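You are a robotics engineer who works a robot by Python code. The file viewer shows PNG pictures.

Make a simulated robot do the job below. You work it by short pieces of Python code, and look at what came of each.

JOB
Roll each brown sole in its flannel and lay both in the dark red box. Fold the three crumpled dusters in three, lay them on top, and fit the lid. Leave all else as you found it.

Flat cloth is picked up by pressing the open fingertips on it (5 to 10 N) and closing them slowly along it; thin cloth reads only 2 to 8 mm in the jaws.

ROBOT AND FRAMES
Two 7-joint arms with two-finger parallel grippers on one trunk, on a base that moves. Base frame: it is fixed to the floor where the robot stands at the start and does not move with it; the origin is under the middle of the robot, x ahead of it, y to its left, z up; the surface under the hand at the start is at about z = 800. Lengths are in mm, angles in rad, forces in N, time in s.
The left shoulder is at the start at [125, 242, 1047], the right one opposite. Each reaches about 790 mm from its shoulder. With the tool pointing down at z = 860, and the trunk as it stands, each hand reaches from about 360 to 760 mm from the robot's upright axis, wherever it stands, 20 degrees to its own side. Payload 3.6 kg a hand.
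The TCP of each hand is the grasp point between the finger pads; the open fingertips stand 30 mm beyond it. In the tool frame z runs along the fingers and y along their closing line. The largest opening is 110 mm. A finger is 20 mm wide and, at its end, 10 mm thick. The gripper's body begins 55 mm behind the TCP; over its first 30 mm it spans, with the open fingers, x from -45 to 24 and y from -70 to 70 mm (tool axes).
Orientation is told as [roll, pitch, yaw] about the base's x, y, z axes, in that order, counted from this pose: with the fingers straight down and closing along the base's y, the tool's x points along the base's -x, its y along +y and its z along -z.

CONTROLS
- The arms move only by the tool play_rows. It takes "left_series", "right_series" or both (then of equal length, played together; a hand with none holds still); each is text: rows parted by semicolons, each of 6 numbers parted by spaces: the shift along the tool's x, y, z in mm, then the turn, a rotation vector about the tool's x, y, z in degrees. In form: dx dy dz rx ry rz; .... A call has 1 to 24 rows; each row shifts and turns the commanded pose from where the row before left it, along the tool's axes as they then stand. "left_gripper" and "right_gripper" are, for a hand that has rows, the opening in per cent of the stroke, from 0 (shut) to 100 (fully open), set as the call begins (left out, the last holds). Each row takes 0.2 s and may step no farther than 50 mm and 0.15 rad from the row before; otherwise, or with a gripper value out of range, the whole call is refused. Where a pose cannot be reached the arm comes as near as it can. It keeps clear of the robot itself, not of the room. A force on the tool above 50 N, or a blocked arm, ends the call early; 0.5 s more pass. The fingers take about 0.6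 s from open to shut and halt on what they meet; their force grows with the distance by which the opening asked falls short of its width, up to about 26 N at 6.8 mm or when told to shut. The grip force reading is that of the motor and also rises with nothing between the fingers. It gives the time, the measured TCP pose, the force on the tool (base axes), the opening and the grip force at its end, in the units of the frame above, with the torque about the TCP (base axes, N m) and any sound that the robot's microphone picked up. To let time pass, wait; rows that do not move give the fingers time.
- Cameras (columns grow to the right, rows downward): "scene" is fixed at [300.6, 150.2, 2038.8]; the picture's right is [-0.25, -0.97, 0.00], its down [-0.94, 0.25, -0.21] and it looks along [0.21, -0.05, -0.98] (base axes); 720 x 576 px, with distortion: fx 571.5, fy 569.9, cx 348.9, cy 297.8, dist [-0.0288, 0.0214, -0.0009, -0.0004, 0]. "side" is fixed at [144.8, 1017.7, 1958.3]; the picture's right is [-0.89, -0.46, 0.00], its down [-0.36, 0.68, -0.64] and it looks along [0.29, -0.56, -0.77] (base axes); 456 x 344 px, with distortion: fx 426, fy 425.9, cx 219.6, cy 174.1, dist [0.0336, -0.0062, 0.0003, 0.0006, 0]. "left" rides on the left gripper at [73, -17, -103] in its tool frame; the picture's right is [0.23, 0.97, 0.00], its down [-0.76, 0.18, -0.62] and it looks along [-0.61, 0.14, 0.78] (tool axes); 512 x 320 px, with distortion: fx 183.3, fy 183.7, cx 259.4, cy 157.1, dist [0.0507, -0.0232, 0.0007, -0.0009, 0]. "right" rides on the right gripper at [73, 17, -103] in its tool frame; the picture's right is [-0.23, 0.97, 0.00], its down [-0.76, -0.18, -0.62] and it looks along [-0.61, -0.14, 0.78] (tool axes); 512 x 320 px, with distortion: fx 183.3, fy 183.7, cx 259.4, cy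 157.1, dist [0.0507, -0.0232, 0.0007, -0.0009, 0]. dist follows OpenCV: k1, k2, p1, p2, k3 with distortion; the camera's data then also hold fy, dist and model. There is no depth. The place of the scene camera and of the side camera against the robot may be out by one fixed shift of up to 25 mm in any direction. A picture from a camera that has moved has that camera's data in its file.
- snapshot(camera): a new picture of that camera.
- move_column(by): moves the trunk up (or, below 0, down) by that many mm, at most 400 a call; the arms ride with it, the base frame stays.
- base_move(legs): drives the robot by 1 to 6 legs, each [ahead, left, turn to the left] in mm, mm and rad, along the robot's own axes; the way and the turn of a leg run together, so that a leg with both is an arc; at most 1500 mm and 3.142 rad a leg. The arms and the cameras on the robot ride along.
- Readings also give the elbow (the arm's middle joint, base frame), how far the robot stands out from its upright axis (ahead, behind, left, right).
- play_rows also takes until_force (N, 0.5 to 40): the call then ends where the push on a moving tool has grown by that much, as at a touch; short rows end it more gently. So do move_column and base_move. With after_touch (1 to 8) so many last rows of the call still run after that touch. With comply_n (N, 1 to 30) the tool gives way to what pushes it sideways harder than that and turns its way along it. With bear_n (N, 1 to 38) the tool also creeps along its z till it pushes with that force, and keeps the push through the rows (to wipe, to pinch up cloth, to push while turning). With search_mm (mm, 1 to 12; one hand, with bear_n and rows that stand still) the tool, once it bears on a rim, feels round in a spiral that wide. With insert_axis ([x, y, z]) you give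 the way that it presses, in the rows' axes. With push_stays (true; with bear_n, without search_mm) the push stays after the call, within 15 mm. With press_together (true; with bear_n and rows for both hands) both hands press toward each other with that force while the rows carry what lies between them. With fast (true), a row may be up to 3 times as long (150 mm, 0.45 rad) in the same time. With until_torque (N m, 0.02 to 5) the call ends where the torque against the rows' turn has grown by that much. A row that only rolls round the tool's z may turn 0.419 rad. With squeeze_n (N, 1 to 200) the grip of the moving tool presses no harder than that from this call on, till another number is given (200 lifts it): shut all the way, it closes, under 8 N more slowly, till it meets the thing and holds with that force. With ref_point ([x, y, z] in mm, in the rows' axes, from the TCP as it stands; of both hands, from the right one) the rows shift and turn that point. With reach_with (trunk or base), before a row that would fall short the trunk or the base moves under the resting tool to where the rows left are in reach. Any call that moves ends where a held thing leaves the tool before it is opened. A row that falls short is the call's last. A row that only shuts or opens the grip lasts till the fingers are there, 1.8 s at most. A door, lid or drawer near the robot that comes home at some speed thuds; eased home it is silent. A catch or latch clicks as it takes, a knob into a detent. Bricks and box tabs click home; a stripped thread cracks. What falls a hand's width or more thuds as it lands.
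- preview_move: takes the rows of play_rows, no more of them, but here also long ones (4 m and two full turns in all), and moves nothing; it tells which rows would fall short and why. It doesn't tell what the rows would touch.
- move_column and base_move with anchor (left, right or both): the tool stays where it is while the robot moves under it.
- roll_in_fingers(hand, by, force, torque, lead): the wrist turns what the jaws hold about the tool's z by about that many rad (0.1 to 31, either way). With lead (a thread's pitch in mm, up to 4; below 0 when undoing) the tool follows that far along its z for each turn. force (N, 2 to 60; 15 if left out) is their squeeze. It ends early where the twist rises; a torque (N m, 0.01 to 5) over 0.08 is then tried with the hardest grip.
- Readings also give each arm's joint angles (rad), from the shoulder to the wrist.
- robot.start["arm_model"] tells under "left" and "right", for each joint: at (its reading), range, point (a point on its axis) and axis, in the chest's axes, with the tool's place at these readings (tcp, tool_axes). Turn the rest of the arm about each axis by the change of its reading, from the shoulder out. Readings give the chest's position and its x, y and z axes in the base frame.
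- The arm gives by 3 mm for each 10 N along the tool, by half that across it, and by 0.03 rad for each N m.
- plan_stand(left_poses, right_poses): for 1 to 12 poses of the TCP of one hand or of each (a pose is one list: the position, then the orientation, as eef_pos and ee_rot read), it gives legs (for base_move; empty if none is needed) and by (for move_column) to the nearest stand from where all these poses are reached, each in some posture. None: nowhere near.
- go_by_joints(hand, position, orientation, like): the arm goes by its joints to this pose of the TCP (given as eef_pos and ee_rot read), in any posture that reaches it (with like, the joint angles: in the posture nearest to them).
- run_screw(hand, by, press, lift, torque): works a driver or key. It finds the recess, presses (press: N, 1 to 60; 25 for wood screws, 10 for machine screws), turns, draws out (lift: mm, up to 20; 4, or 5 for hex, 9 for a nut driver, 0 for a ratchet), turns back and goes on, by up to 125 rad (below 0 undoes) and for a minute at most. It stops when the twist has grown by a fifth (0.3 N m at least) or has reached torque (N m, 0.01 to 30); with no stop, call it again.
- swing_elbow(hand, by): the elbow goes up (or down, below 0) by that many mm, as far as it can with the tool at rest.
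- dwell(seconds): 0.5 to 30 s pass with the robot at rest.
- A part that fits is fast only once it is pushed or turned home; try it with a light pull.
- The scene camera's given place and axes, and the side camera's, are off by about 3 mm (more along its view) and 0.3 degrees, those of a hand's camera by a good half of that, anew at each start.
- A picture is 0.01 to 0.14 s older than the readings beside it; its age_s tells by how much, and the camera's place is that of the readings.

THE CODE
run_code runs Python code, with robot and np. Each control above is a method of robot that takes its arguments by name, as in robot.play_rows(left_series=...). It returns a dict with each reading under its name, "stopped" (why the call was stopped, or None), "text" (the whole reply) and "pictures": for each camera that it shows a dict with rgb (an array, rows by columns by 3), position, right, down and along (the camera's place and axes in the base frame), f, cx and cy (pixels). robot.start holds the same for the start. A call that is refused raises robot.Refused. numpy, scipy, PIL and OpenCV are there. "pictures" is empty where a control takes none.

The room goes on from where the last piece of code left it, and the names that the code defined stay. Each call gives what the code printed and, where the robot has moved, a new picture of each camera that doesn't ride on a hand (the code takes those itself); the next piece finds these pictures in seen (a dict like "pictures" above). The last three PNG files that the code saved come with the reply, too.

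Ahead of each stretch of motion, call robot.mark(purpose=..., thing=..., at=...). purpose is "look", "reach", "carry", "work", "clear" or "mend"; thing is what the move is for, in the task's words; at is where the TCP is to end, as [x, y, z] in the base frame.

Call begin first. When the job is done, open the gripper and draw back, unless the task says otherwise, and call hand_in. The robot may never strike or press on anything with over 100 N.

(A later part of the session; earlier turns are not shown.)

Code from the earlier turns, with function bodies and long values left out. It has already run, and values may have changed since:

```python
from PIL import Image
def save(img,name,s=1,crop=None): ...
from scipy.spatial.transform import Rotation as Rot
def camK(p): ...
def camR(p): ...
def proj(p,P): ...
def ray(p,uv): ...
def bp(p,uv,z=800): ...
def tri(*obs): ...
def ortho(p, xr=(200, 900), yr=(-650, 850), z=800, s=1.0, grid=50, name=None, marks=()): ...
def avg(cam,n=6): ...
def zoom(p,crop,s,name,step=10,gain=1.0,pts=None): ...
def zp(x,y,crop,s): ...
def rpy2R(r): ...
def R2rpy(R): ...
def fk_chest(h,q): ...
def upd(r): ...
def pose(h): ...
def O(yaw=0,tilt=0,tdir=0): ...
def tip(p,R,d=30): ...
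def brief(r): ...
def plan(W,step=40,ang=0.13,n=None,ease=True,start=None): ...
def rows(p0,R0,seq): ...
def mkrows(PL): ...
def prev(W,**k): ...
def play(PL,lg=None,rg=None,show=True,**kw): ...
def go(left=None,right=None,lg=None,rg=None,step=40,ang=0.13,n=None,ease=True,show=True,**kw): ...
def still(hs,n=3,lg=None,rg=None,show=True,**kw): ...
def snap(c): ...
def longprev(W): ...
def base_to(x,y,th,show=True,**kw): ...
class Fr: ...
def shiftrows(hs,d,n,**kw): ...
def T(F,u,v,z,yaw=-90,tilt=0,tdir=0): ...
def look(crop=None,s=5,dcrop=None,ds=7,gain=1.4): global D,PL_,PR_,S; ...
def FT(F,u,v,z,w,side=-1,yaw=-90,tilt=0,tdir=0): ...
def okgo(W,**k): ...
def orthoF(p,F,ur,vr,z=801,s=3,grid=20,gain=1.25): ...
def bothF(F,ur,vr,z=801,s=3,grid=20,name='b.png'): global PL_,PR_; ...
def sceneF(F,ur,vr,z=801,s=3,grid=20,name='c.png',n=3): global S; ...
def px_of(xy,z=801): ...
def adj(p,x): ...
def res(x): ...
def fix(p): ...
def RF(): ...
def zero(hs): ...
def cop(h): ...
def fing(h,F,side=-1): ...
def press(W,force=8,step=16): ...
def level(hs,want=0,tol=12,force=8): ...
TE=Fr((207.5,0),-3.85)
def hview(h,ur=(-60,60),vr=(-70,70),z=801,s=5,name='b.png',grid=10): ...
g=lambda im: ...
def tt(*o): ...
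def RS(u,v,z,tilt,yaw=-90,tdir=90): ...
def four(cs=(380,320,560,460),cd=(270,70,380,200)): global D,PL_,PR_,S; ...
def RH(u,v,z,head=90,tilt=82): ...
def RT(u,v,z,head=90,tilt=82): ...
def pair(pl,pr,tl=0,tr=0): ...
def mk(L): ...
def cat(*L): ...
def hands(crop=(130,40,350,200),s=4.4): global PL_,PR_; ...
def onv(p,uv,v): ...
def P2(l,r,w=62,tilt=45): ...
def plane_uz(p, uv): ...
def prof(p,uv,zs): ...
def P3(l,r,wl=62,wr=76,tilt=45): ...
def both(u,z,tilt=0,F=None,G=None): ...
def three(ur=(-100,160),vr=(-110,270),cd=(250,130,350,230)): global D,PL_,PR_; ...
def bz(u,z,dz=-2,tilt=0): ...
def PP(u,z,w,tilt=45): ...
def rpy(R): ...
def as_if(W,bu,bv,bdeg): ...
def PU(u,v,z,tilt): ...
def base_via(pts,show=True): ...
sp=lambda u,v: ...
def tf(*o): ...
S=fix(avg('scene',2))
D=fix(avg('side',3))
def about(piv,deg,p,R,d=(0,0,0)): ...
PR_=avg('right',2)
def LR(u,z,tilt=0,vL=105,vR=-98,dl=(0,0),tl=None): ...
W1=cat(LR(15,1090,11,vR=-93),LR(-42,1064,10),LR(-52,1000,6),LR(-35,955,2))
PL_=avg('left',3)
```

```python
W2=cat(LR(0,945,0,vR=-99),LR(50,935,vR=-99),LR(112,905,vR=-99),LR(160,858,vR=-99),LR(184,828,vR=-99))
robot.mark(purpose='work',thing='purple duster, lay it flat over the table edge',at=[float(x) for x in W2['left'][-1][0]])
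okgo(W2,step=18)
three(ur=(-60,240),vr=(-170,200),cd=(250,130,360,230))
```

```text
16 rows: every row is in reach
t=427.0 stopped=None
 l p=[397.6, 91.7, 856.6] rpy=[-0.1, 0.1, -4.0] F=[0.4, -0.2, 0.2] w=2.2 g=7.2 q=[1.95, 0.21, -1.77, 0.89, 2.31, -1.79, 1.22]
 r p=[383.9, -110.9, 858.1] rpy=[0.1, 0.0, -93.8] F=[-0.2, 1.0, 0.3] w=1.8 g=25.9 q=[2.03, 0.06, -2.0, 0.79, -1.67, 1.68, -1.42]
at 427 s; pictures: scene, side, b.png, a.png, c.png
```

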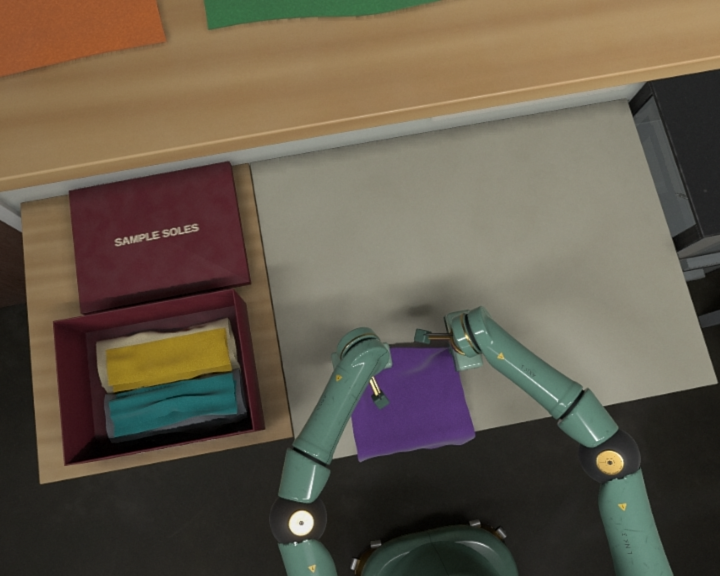

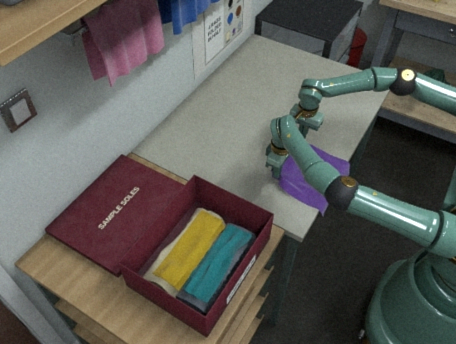

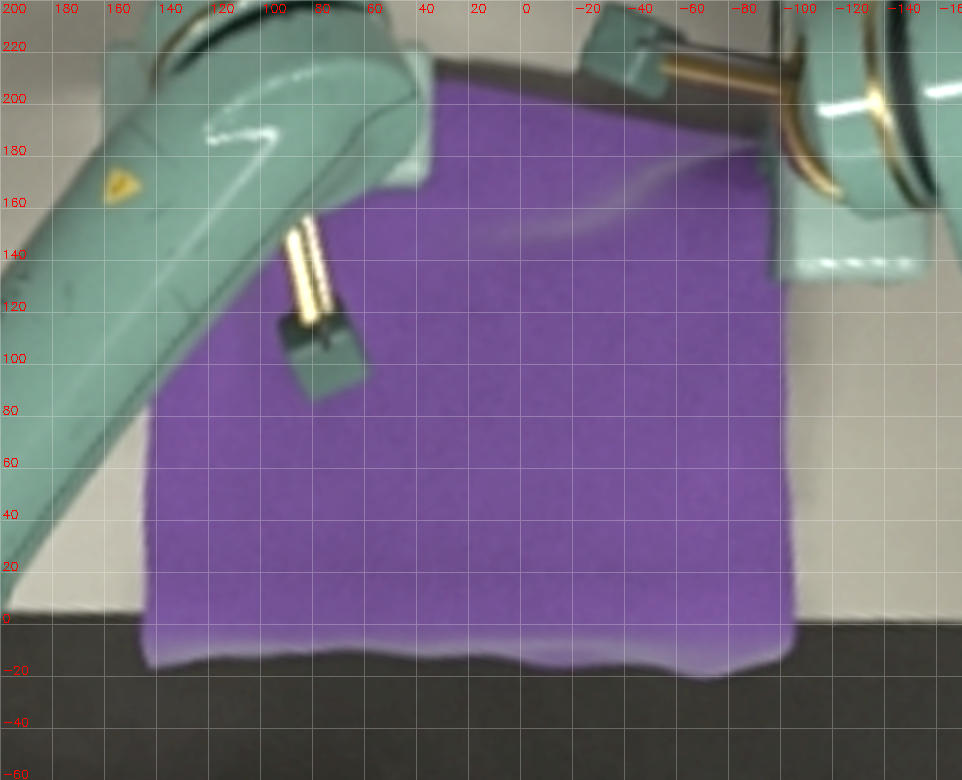

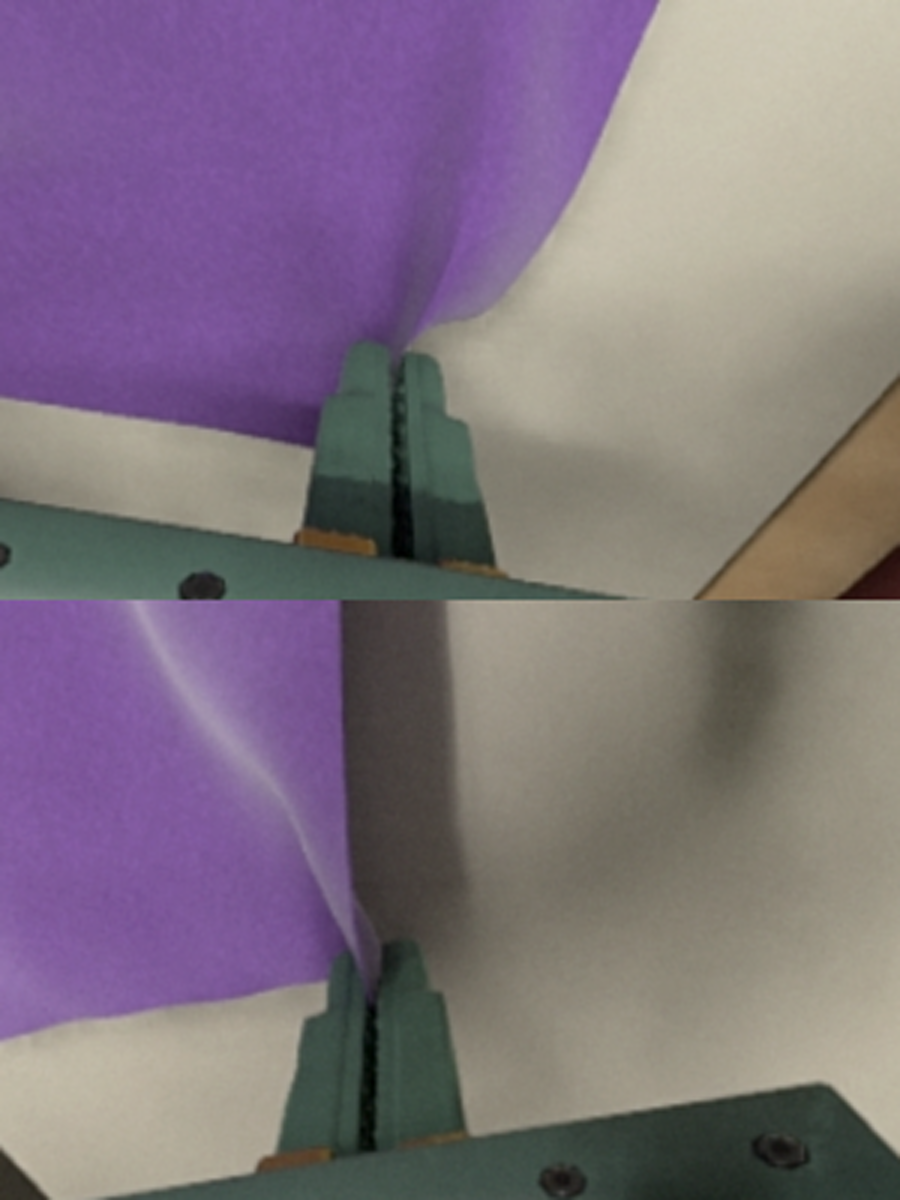

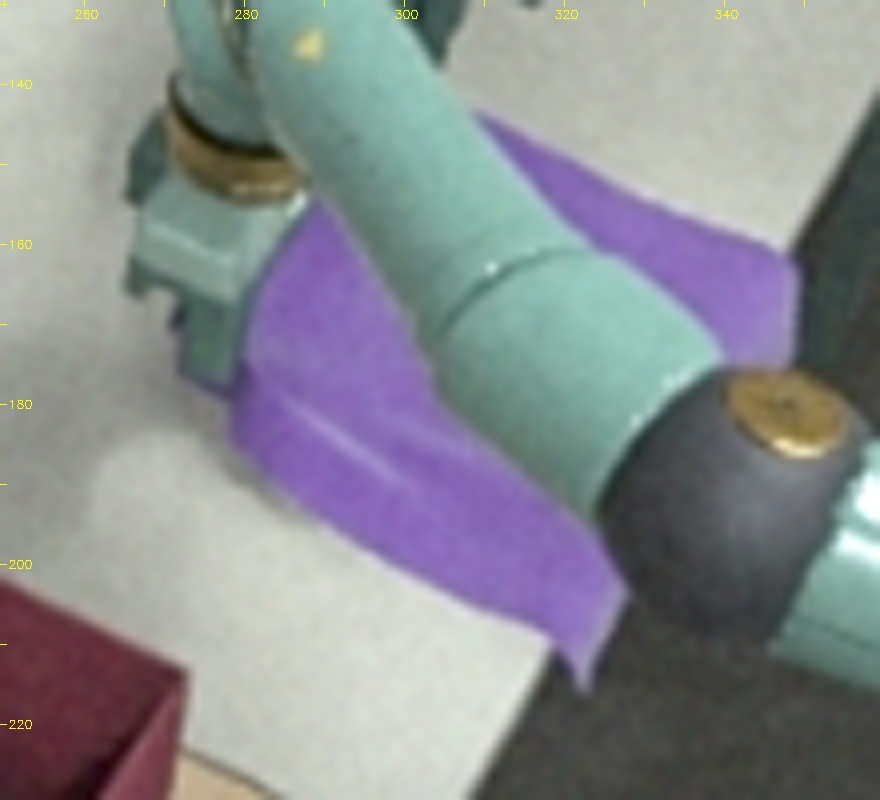

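```python
D=fix(avg('side',5))
zoom(D,(305,150,360,225),12,'c.png',gain=1.3,step=5)
print(onv(D,zp(586,692,(250,130),8),143), onv(D,zp(550,635,(250,130),8),144))
Xc=TE(-17,141,801); uvc=proj(S,Xc); print(tt((S,uvc),(D,zp(586,692,(250,130),8))))
save(g(PL_['rgb']),'a.png',2); save(g(PR_['rgb']),'b.png',2)
```

```text
[-21.1 143.  779.2] [-4.000e-01  1.440e+02  8.061e+02]
(array([-19.8, 140.5, 775.4]), [1.0, 1.0])
at 427 s; pictures: c.png, a.png, b.png
```

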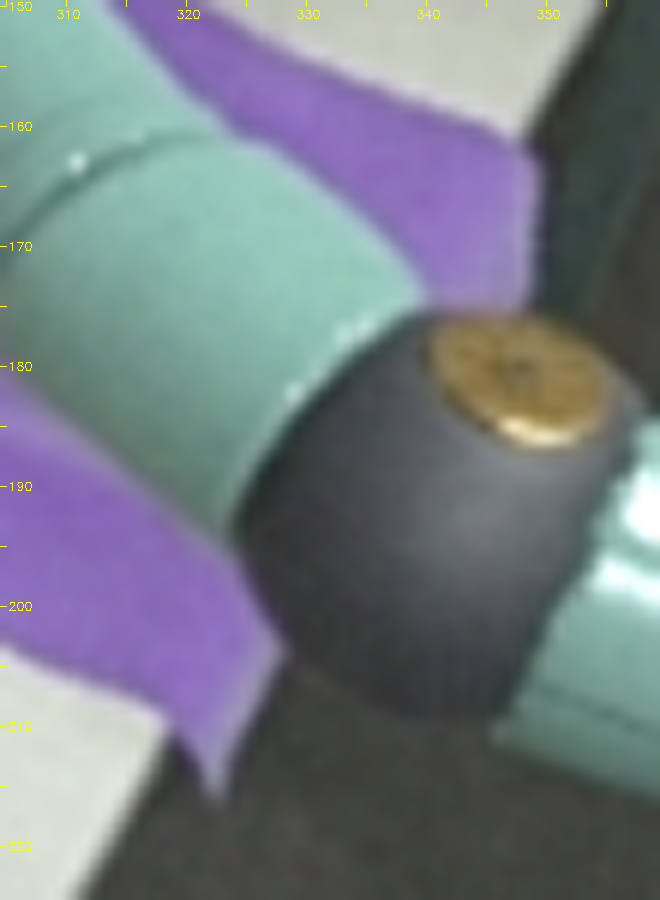

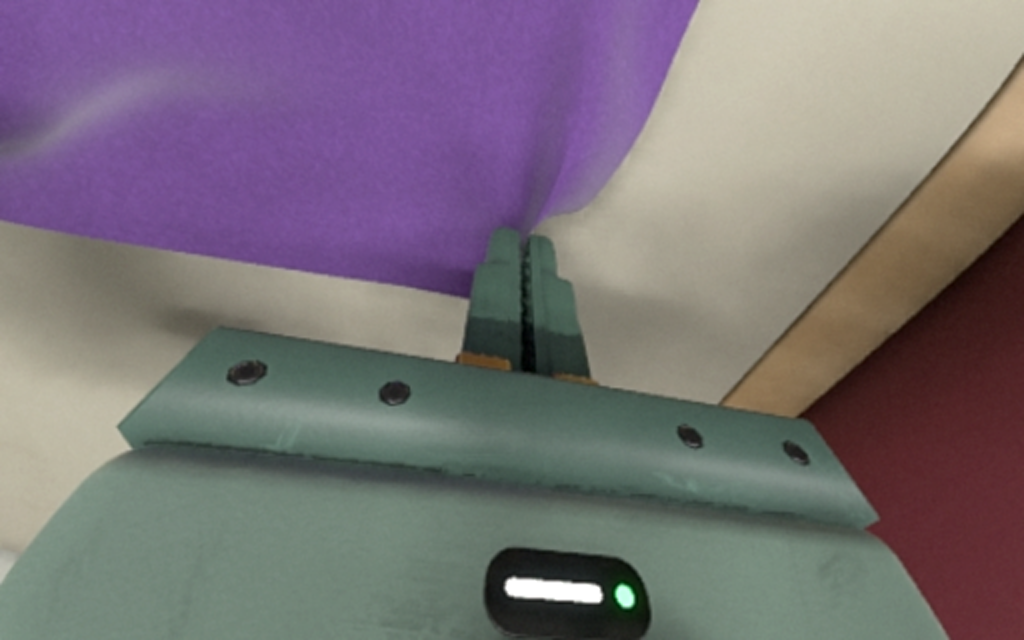

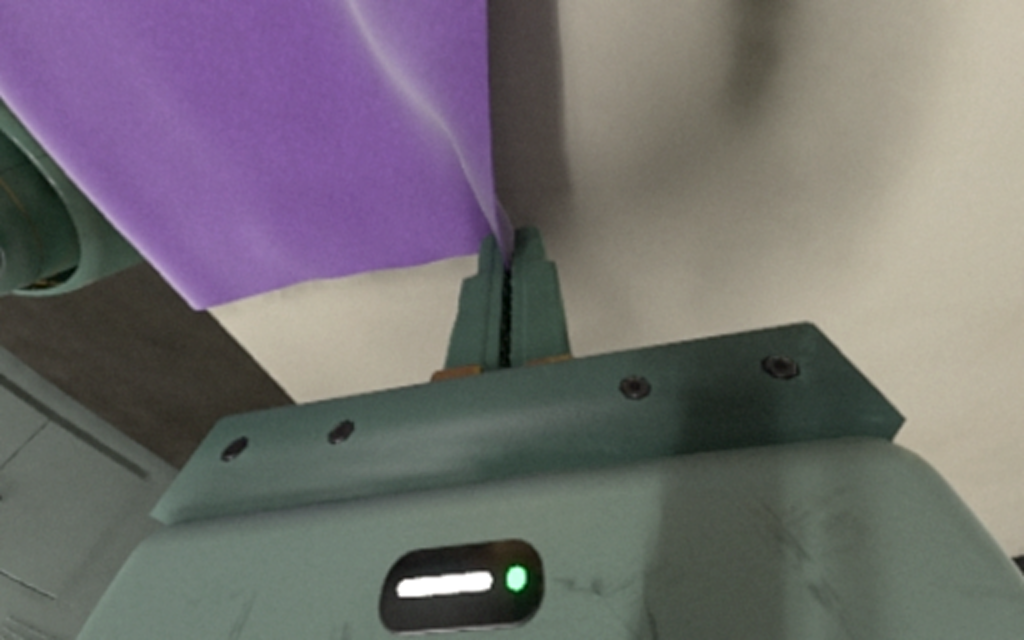

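```python
for uv,v in (((349.5,163),-104),((349.5,166),-100),((349,170),-80),((348.5,175),-70),((328,204),60),((326,209),100),((347.5,161),-104)): print(uv,v,onv(D,uv,v).round(0))
for xy in ((203,309),(195,305),(210,309)): print(onv(PR_,(xy[0]/2-.5,xy[1]/2-.5),-104).round(0), TE.inv(bp(PR_,(xy[0]/2-.5,xy[1]/2-.5),801)))
```

```text
(349.5, 163) -104 [ -16. -104.  802.]
(349.5, 166) -100 [ -20. -100.  792.]
(349, 170) -80 [-25. -80. 793.]
(348.5, 175) -70 [-31. -70. 779.]
(328, 204) 60 [-13.  60. 743.]
(326, 209) 100 [-18. 100. 765.]
(347.5, 161) -104 [  -7. -104.  808.]
[  13. -104.  807.] [   6.3 -106.9  801. ]
[   3. -104.  800.] [   4.2 -103.7  801. ]
[  18. -104.  808.] [   9.8 -107.7  801. ]
at 427 s; pictures: none, as the robot has not moved
```

```python
W=cat(LR(196,826,vR=-100,dl=(2,-3)))
robot.mark(purpose='work',thing='purple duster, lay it flat over the table edge',at=[float(x) for x in W['left'][-1][0]])
okgo(W,step=8)
three(ur=(-60,240),vr=(-170,200),cd=(270,130,360,230))
```

```text
3 rows: every row is in reach
t=428.3 stopped=None
 l p=[412.6, 92.0, 853.7] rpy=[-0.1, 0.2, -3.6] F=[0.1, -0.2, -0.1] w=2.2 g=6.7 q=[1.93, 0.14, -1.75, 0.73, 2.31, -1.81, 1.15]
 r p=[396.4, -113.5, 855.6] rpy=[0.1, -0.1, -93.8] F=[-0.1, 1.2, 0.1] w=1.8 g=25.6 q=[2.0, 0.0, -2.01, 0.64, -1.66, 1.71, -1.52]
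at 429 s; pictures: scene, side, b.png, a.png, c.png
```

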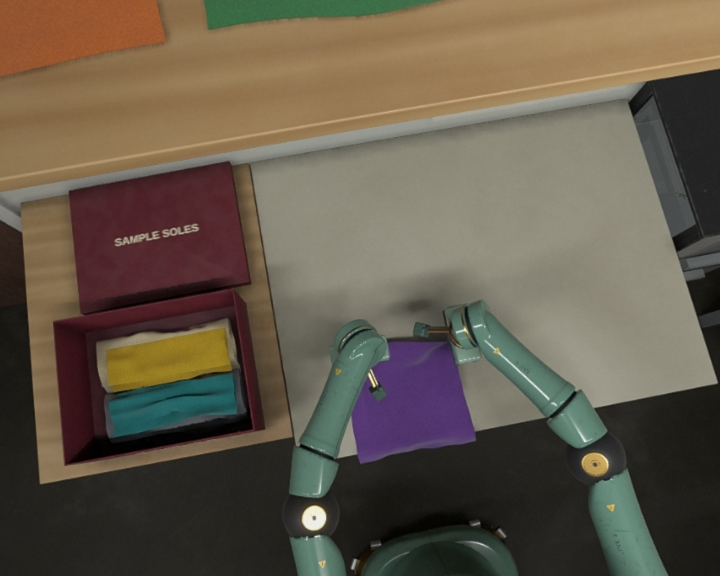

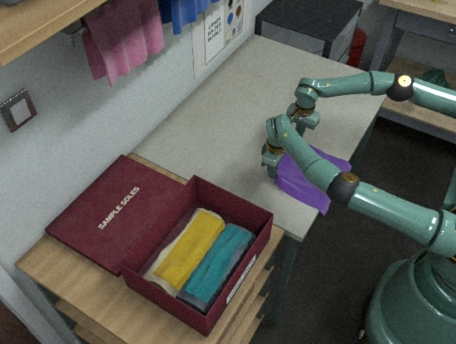

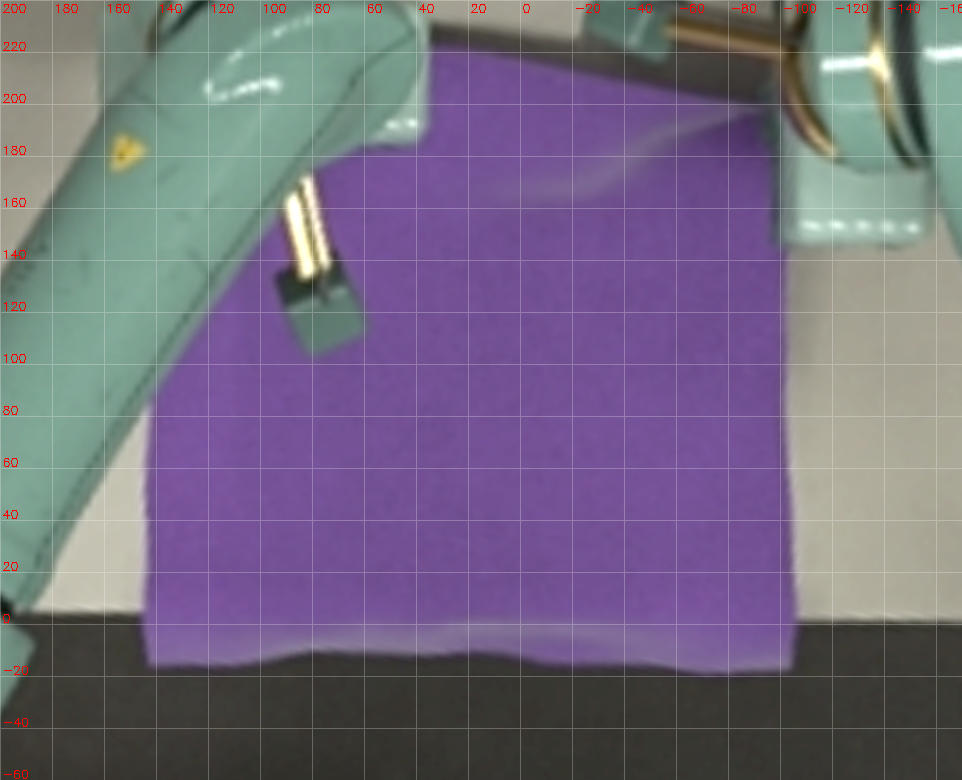

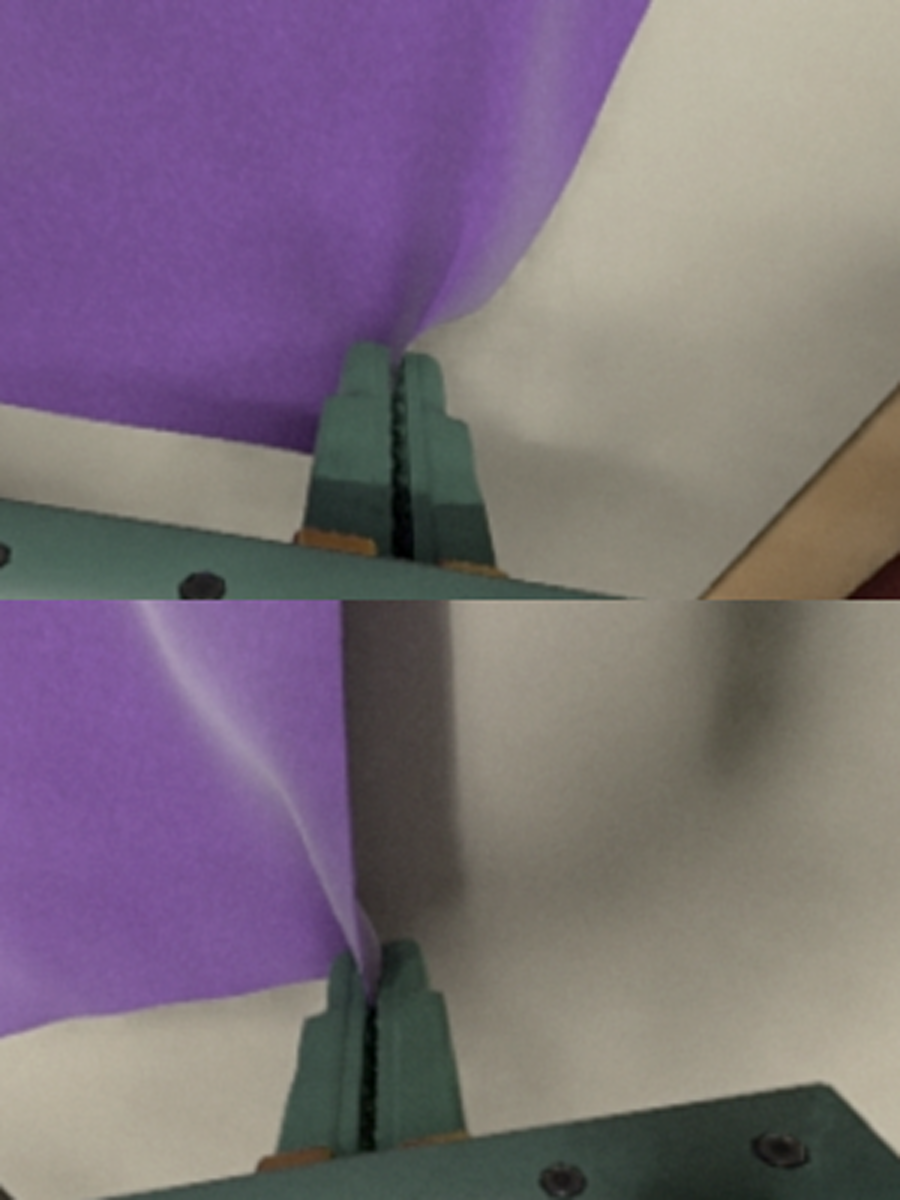

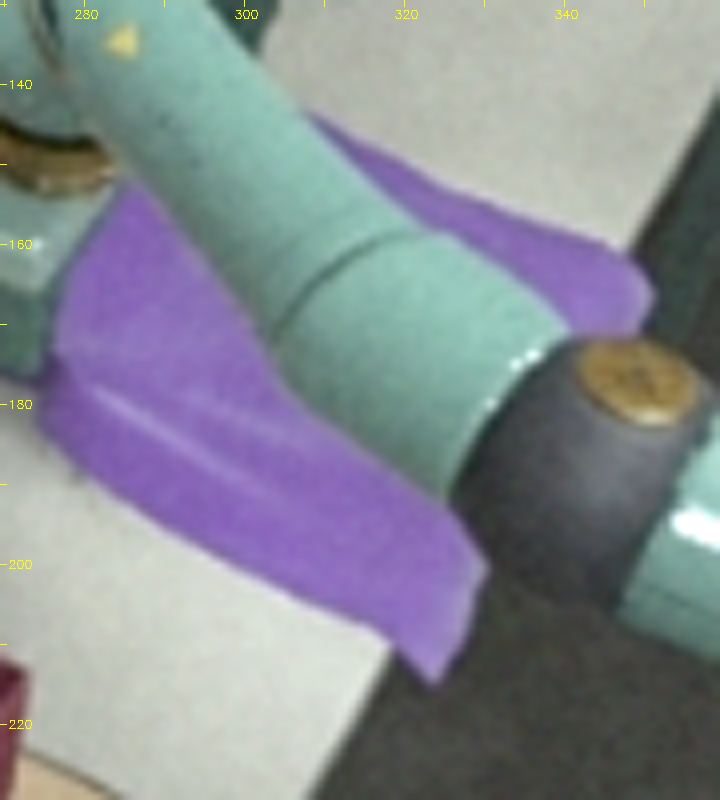

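```python
def LR2(l,r,vL=105,vR=-100):
    return {'left':T(TE,l[0],vL,l[1],yaw=0,tilt=abs(l[2]),tdir=0 if l[2]>=0 else 180),
            'right':T(TE,r[0],vR,r[1],yaw=-90,tilt=abs(r[2]),tdir=0 if r[2]>=0 else 180)}
W=cat(LR2((152,878,10),(146,886,0)),LR2((100,922,22),(90,933,0)),LR2((62,925,28),(50,936,0)),LR2((24,897,28),(11,908,0)),LR2((-3,867,28),(-16,878,0)))
robot.mark(purpose='work',thing='purple duster, fold in three',at=[float(x) for x in W['right'][-1][0]])
okgo(W,step=18)
three(ur=(-80,160),vr=(-170,200),cd=(290,130,380,230))
```

```text
17 rows: every row is in reach
t=432.4 stopped=None
 l p=[197.2, 105.8, 893.5] rpy=[0.0, -27.8, -4.0] F=[0.2, -0.7, -0.1] w=2.2 g=6.7 q=[2.26, 0.63, -1.91, 2.34, 1.71, -1.61, 2.24]
 r p=[185.1, -98.8, 909.0] rpy=[-0.3, 0.0, -93.8] F=[0.0, 1.0, 0.3] w=1.8 g=26.3 q=[2.29, 0.45, -1.9, 1.92, -1.71, 1.58, -0.68]
at 433 s; pictures: scene, side, b.png, a.png, c.png
```

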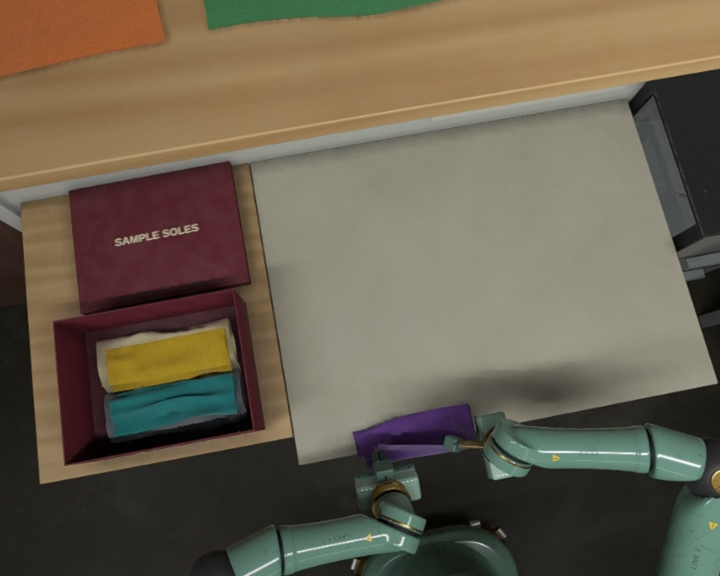

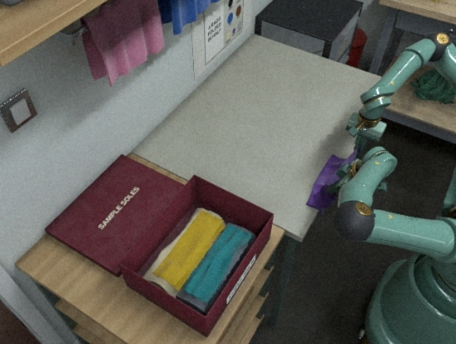

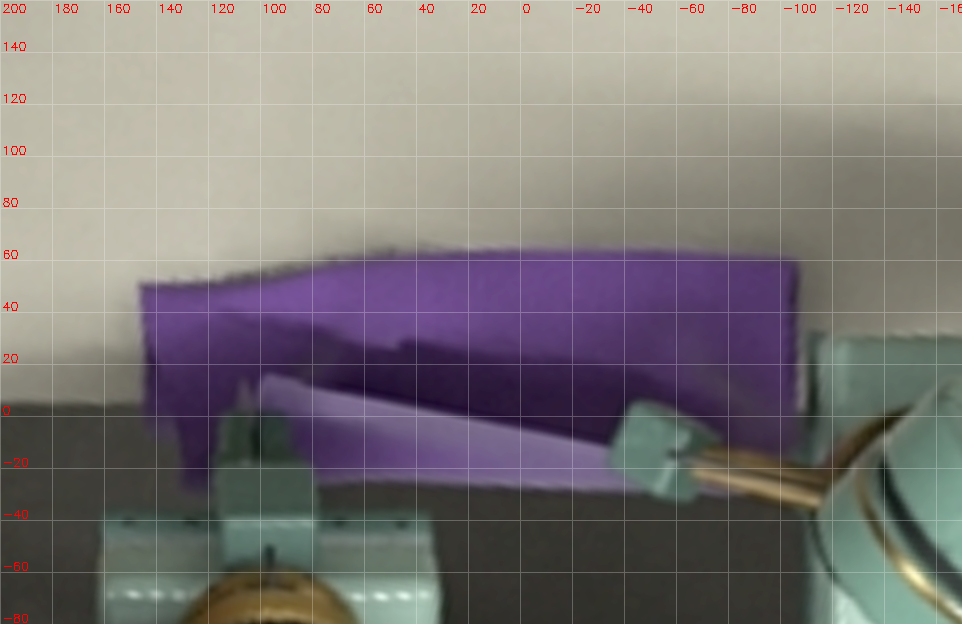

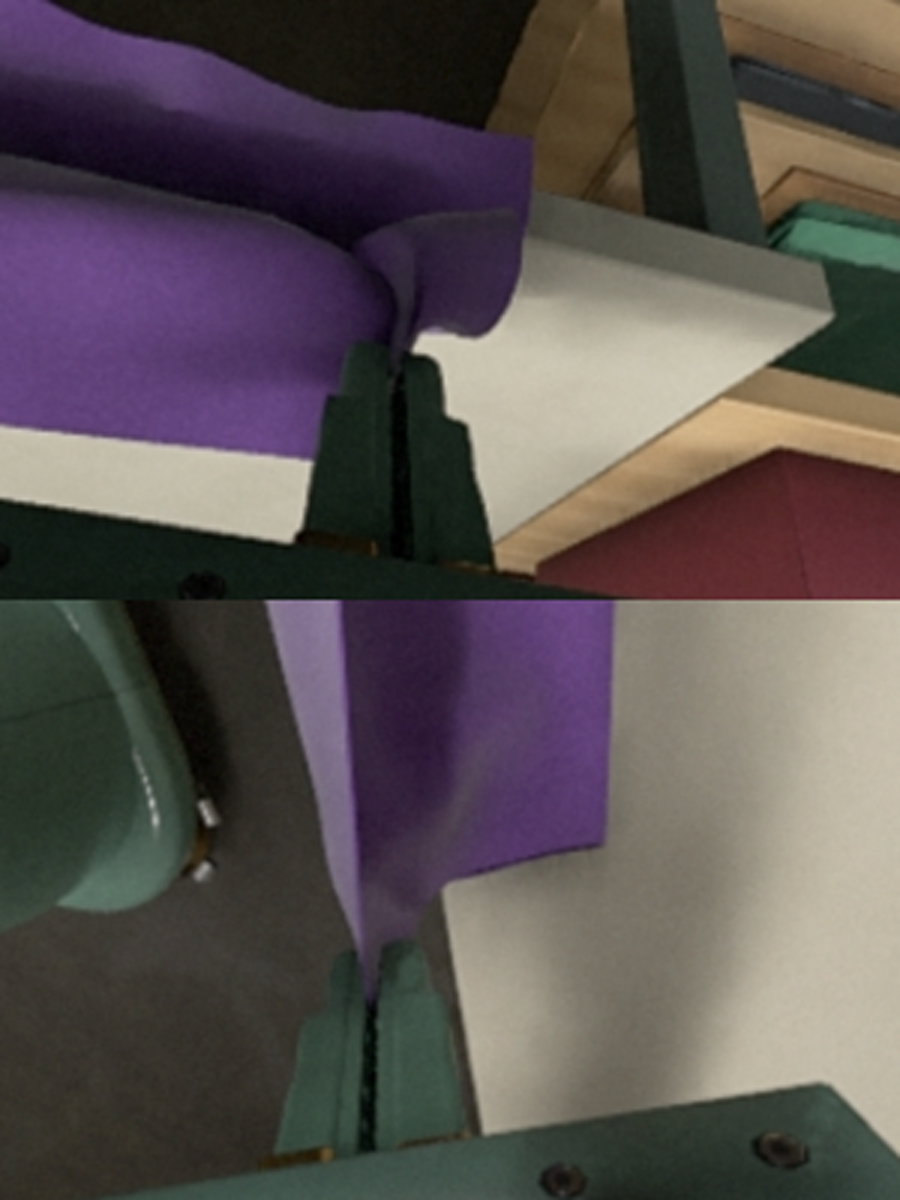

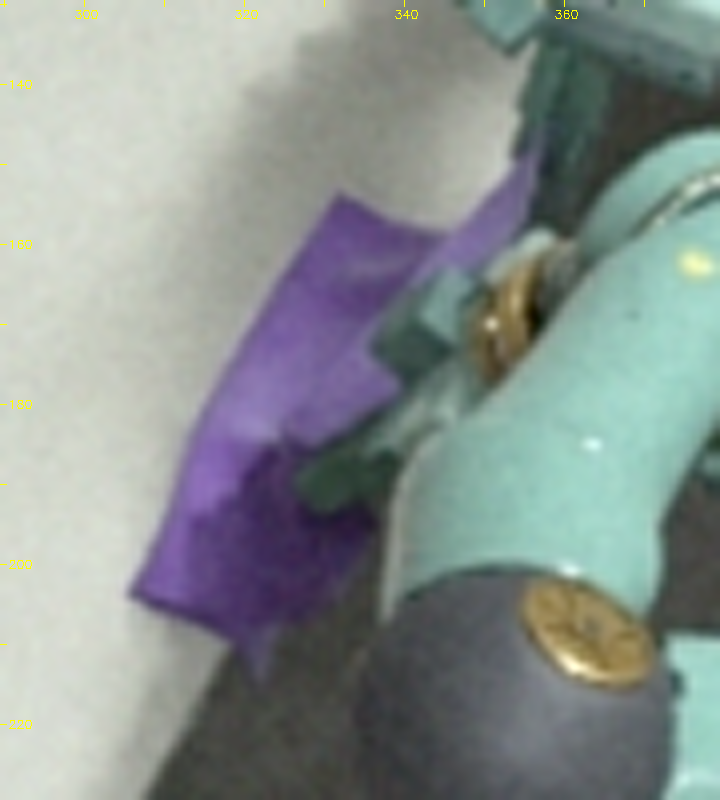

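```python
print('corner',tt((PL_,zp(531,139,(130,0),3)),(D,zp(258,683,(290,130),8))))
print('fold L',tt((S,proj(S,TE(50,146,801))),(D,zp(131,594,(290,130),8))))
for xy in ((531,139),(390,110),(320,100),(190,45),(100,28),(40,0)): 
    uv=zp(*xy,(130,0),3); print(xy,[TE.inv(bp(PL_,uv,z)).round(0).tolist() for z in (775,790)])
def LP(u,v,z,tf,ts):
    R=Rot.from_rotvec(TE.u*np.radians(ts)).as_matrix()@O(TE.deg,abs(tf),TE.deg+(0 if tf>=0 else 180)); return tip(TE(u,v,z),R)
def RP(u,v,z,t): return T(TE,u,v,z,yaw=-90,tilt=abs(t),tdir=0 if t>=0 else 180)
print(LP(0,0,0,0,35)[1][:,2])
W={'left':[LP(-2,106,856,24,6),LP(12,108,846,16,18),LP(27,110,836,7,30),LP(37,110,828,2,35)],
   'right':[RP(-14,-99,865,0),RP(4,-97,853,-8),RP(23,-95,837,-18),RP(36,-95,824,-26)]}
prev(W,step=12,ang=0.1)
save(g(PL_['rgb']),'a.png',2)
```

```text
corner (array([-17.2, 138.9, 775.9]), [1.1, 1.1])
fold L (array([ 46.6, 145.2, 803.6]), [3.6, 3.6])
(531, 139) [[-18.0, 140.0, 775.0], [-27.0, 135.0, 790.0]]
(390, 110) [[-15.0, 93.0, 775.0], [-25.0, 93.0, 790.0]]
(320, 100) [[-12.0, 71.0, 775.0], [-22.0, 73.0, 790.0]]
(190, 45) [[-17.0, 32.0, 775.0], [-27.0, 37.0, 790.0]]
(100, 28) [[-14.0, 7.0, 775.0], [-24.0, 14.0, 790.0]]
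(40, 0) [[-18.0, -9.0, 775.0], [-27.0, -0.0, 790.0]]
[ 0.03851257  0.57228202 -0.81915204]
10 rows: every row is in reach
at 433 s; pictures: scene, side, a.png
```

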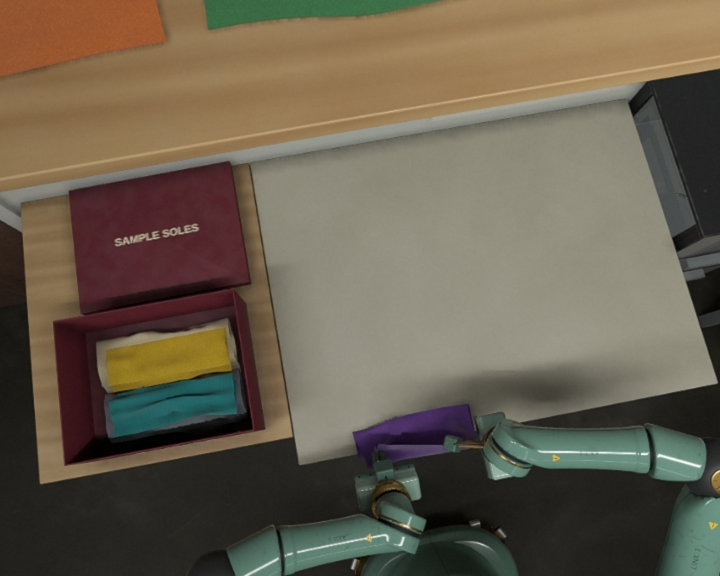

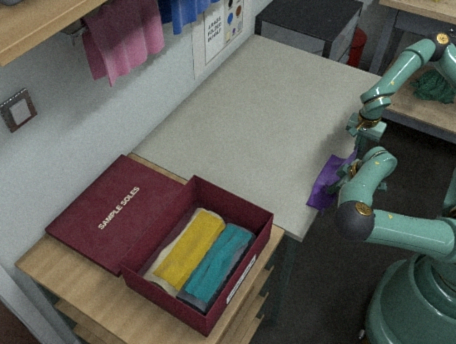

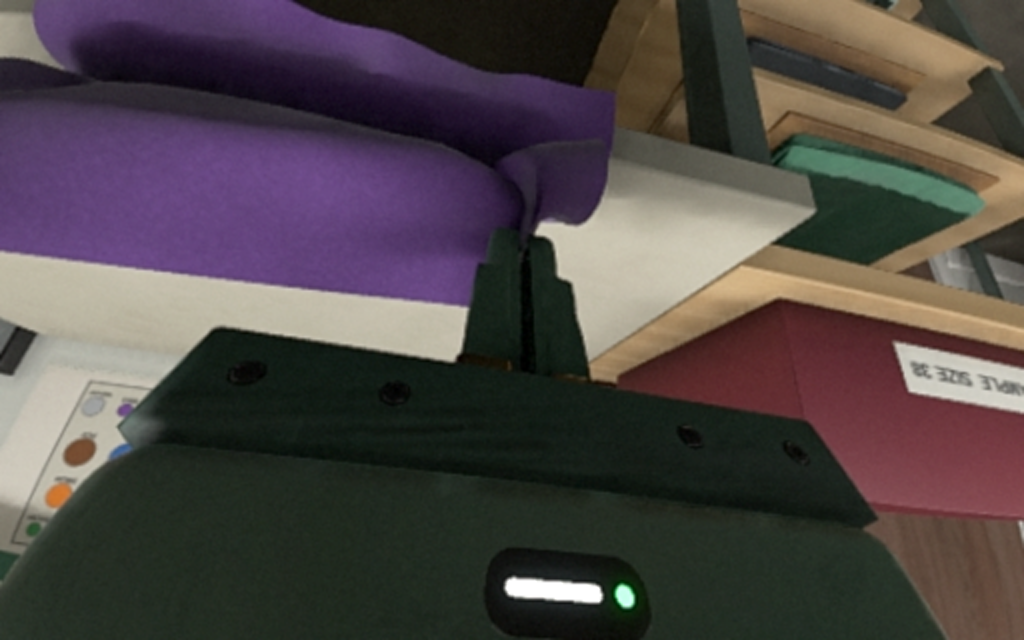

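```python
W={'left':[LP(-4,106,856,24,6),LP(8,108,846,16,18),LP(21,110,837,7,30),LP(30,110,830,2,35)],
   'right':[RP(-14,-99,865,0),RP(4,-97,853,-8),RP(22,-95,837,-18),RP(34,-95,824,-26)]}
robot.mark(purpose='work',thing='purple duster, fold in three',at=[float(x) for x in W['right'][-1][0]])
okgo(W,step=12,ang=0.1)
three(ur=(-80,160),vr=(-170,200),cd=(290,140,370,230))
```

```text
10 rows: every row is in reach
t=435.0 stopped=None
 l p=[243.4, 90.8, 854.1] rpy=[35.2, -1.9, -4.8] F=[0.0, -0.1, 0.1] w=2.2 g=6.6 q=[2.24, 0.07, -2.16, 1.59, 2.45, -1.99, 1.99]
 r p=[248.0, -97.6, 851.6] rpy=[-25.8, 0.0, -94.0] F=[-0.3, 0.6, -0.6] w=1.8 g=26.4 q=[2.07, 0.2, -2.01, 1.21, -1.49, 1.9, -1.32]
at 435 s; pictures: scene, side, b.png, a.png, c.png
```

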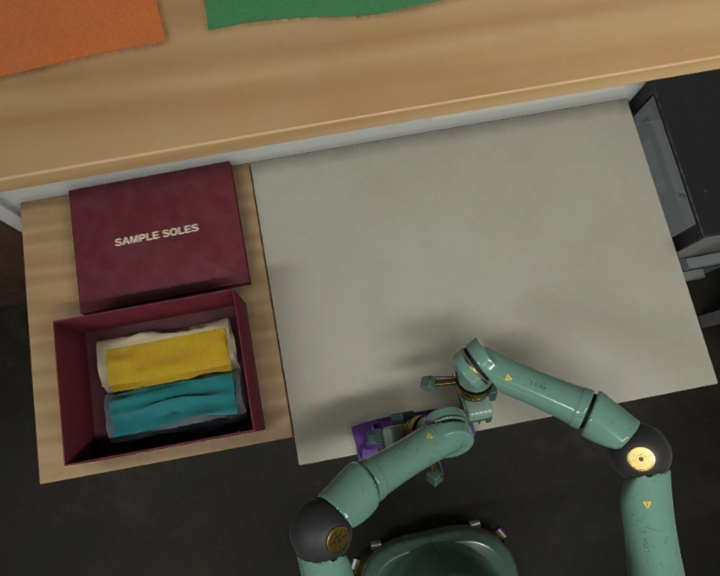

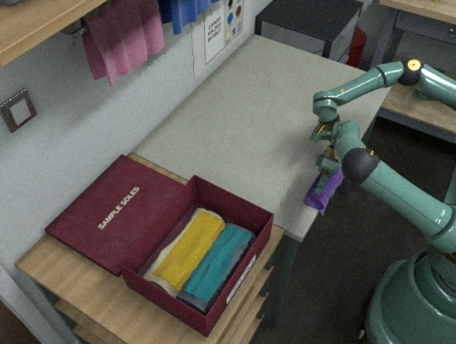

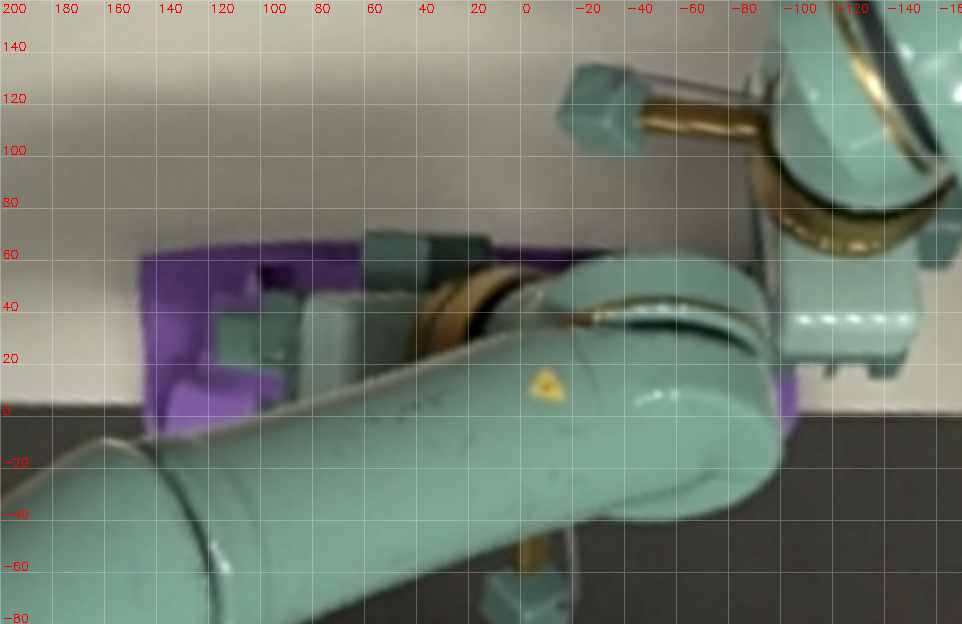

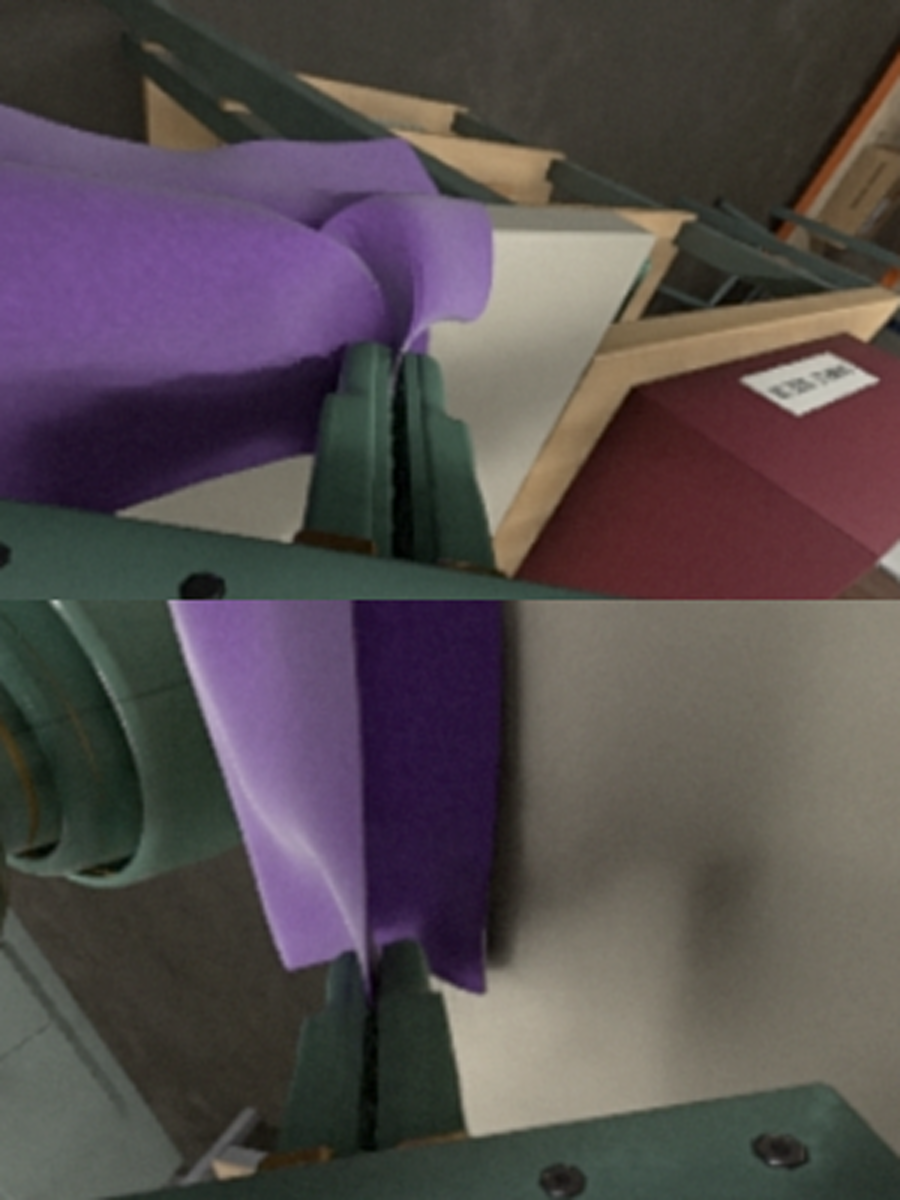

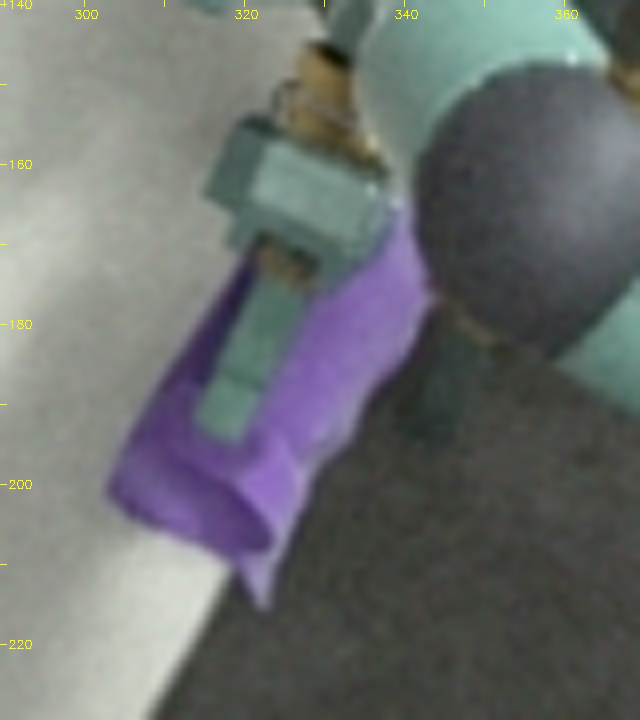

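```python
D=fix(avg('side',10)); S=fix(avg('scene',8)); PL_=avg('left',4)
zoom(D,(298,178,334,220),22,'c.png',gain=1.5,step=5)
Image.fromarray(orthoF(S,TE,(-20,80),(70,160),820,9,10,gain=1.8)).save('b.png')
zoom(PL_,(225,50,310,150),8,'a.png',gain=1.4)
```

```text
at 435 s; pictures: c.png, b.png, a.png
```

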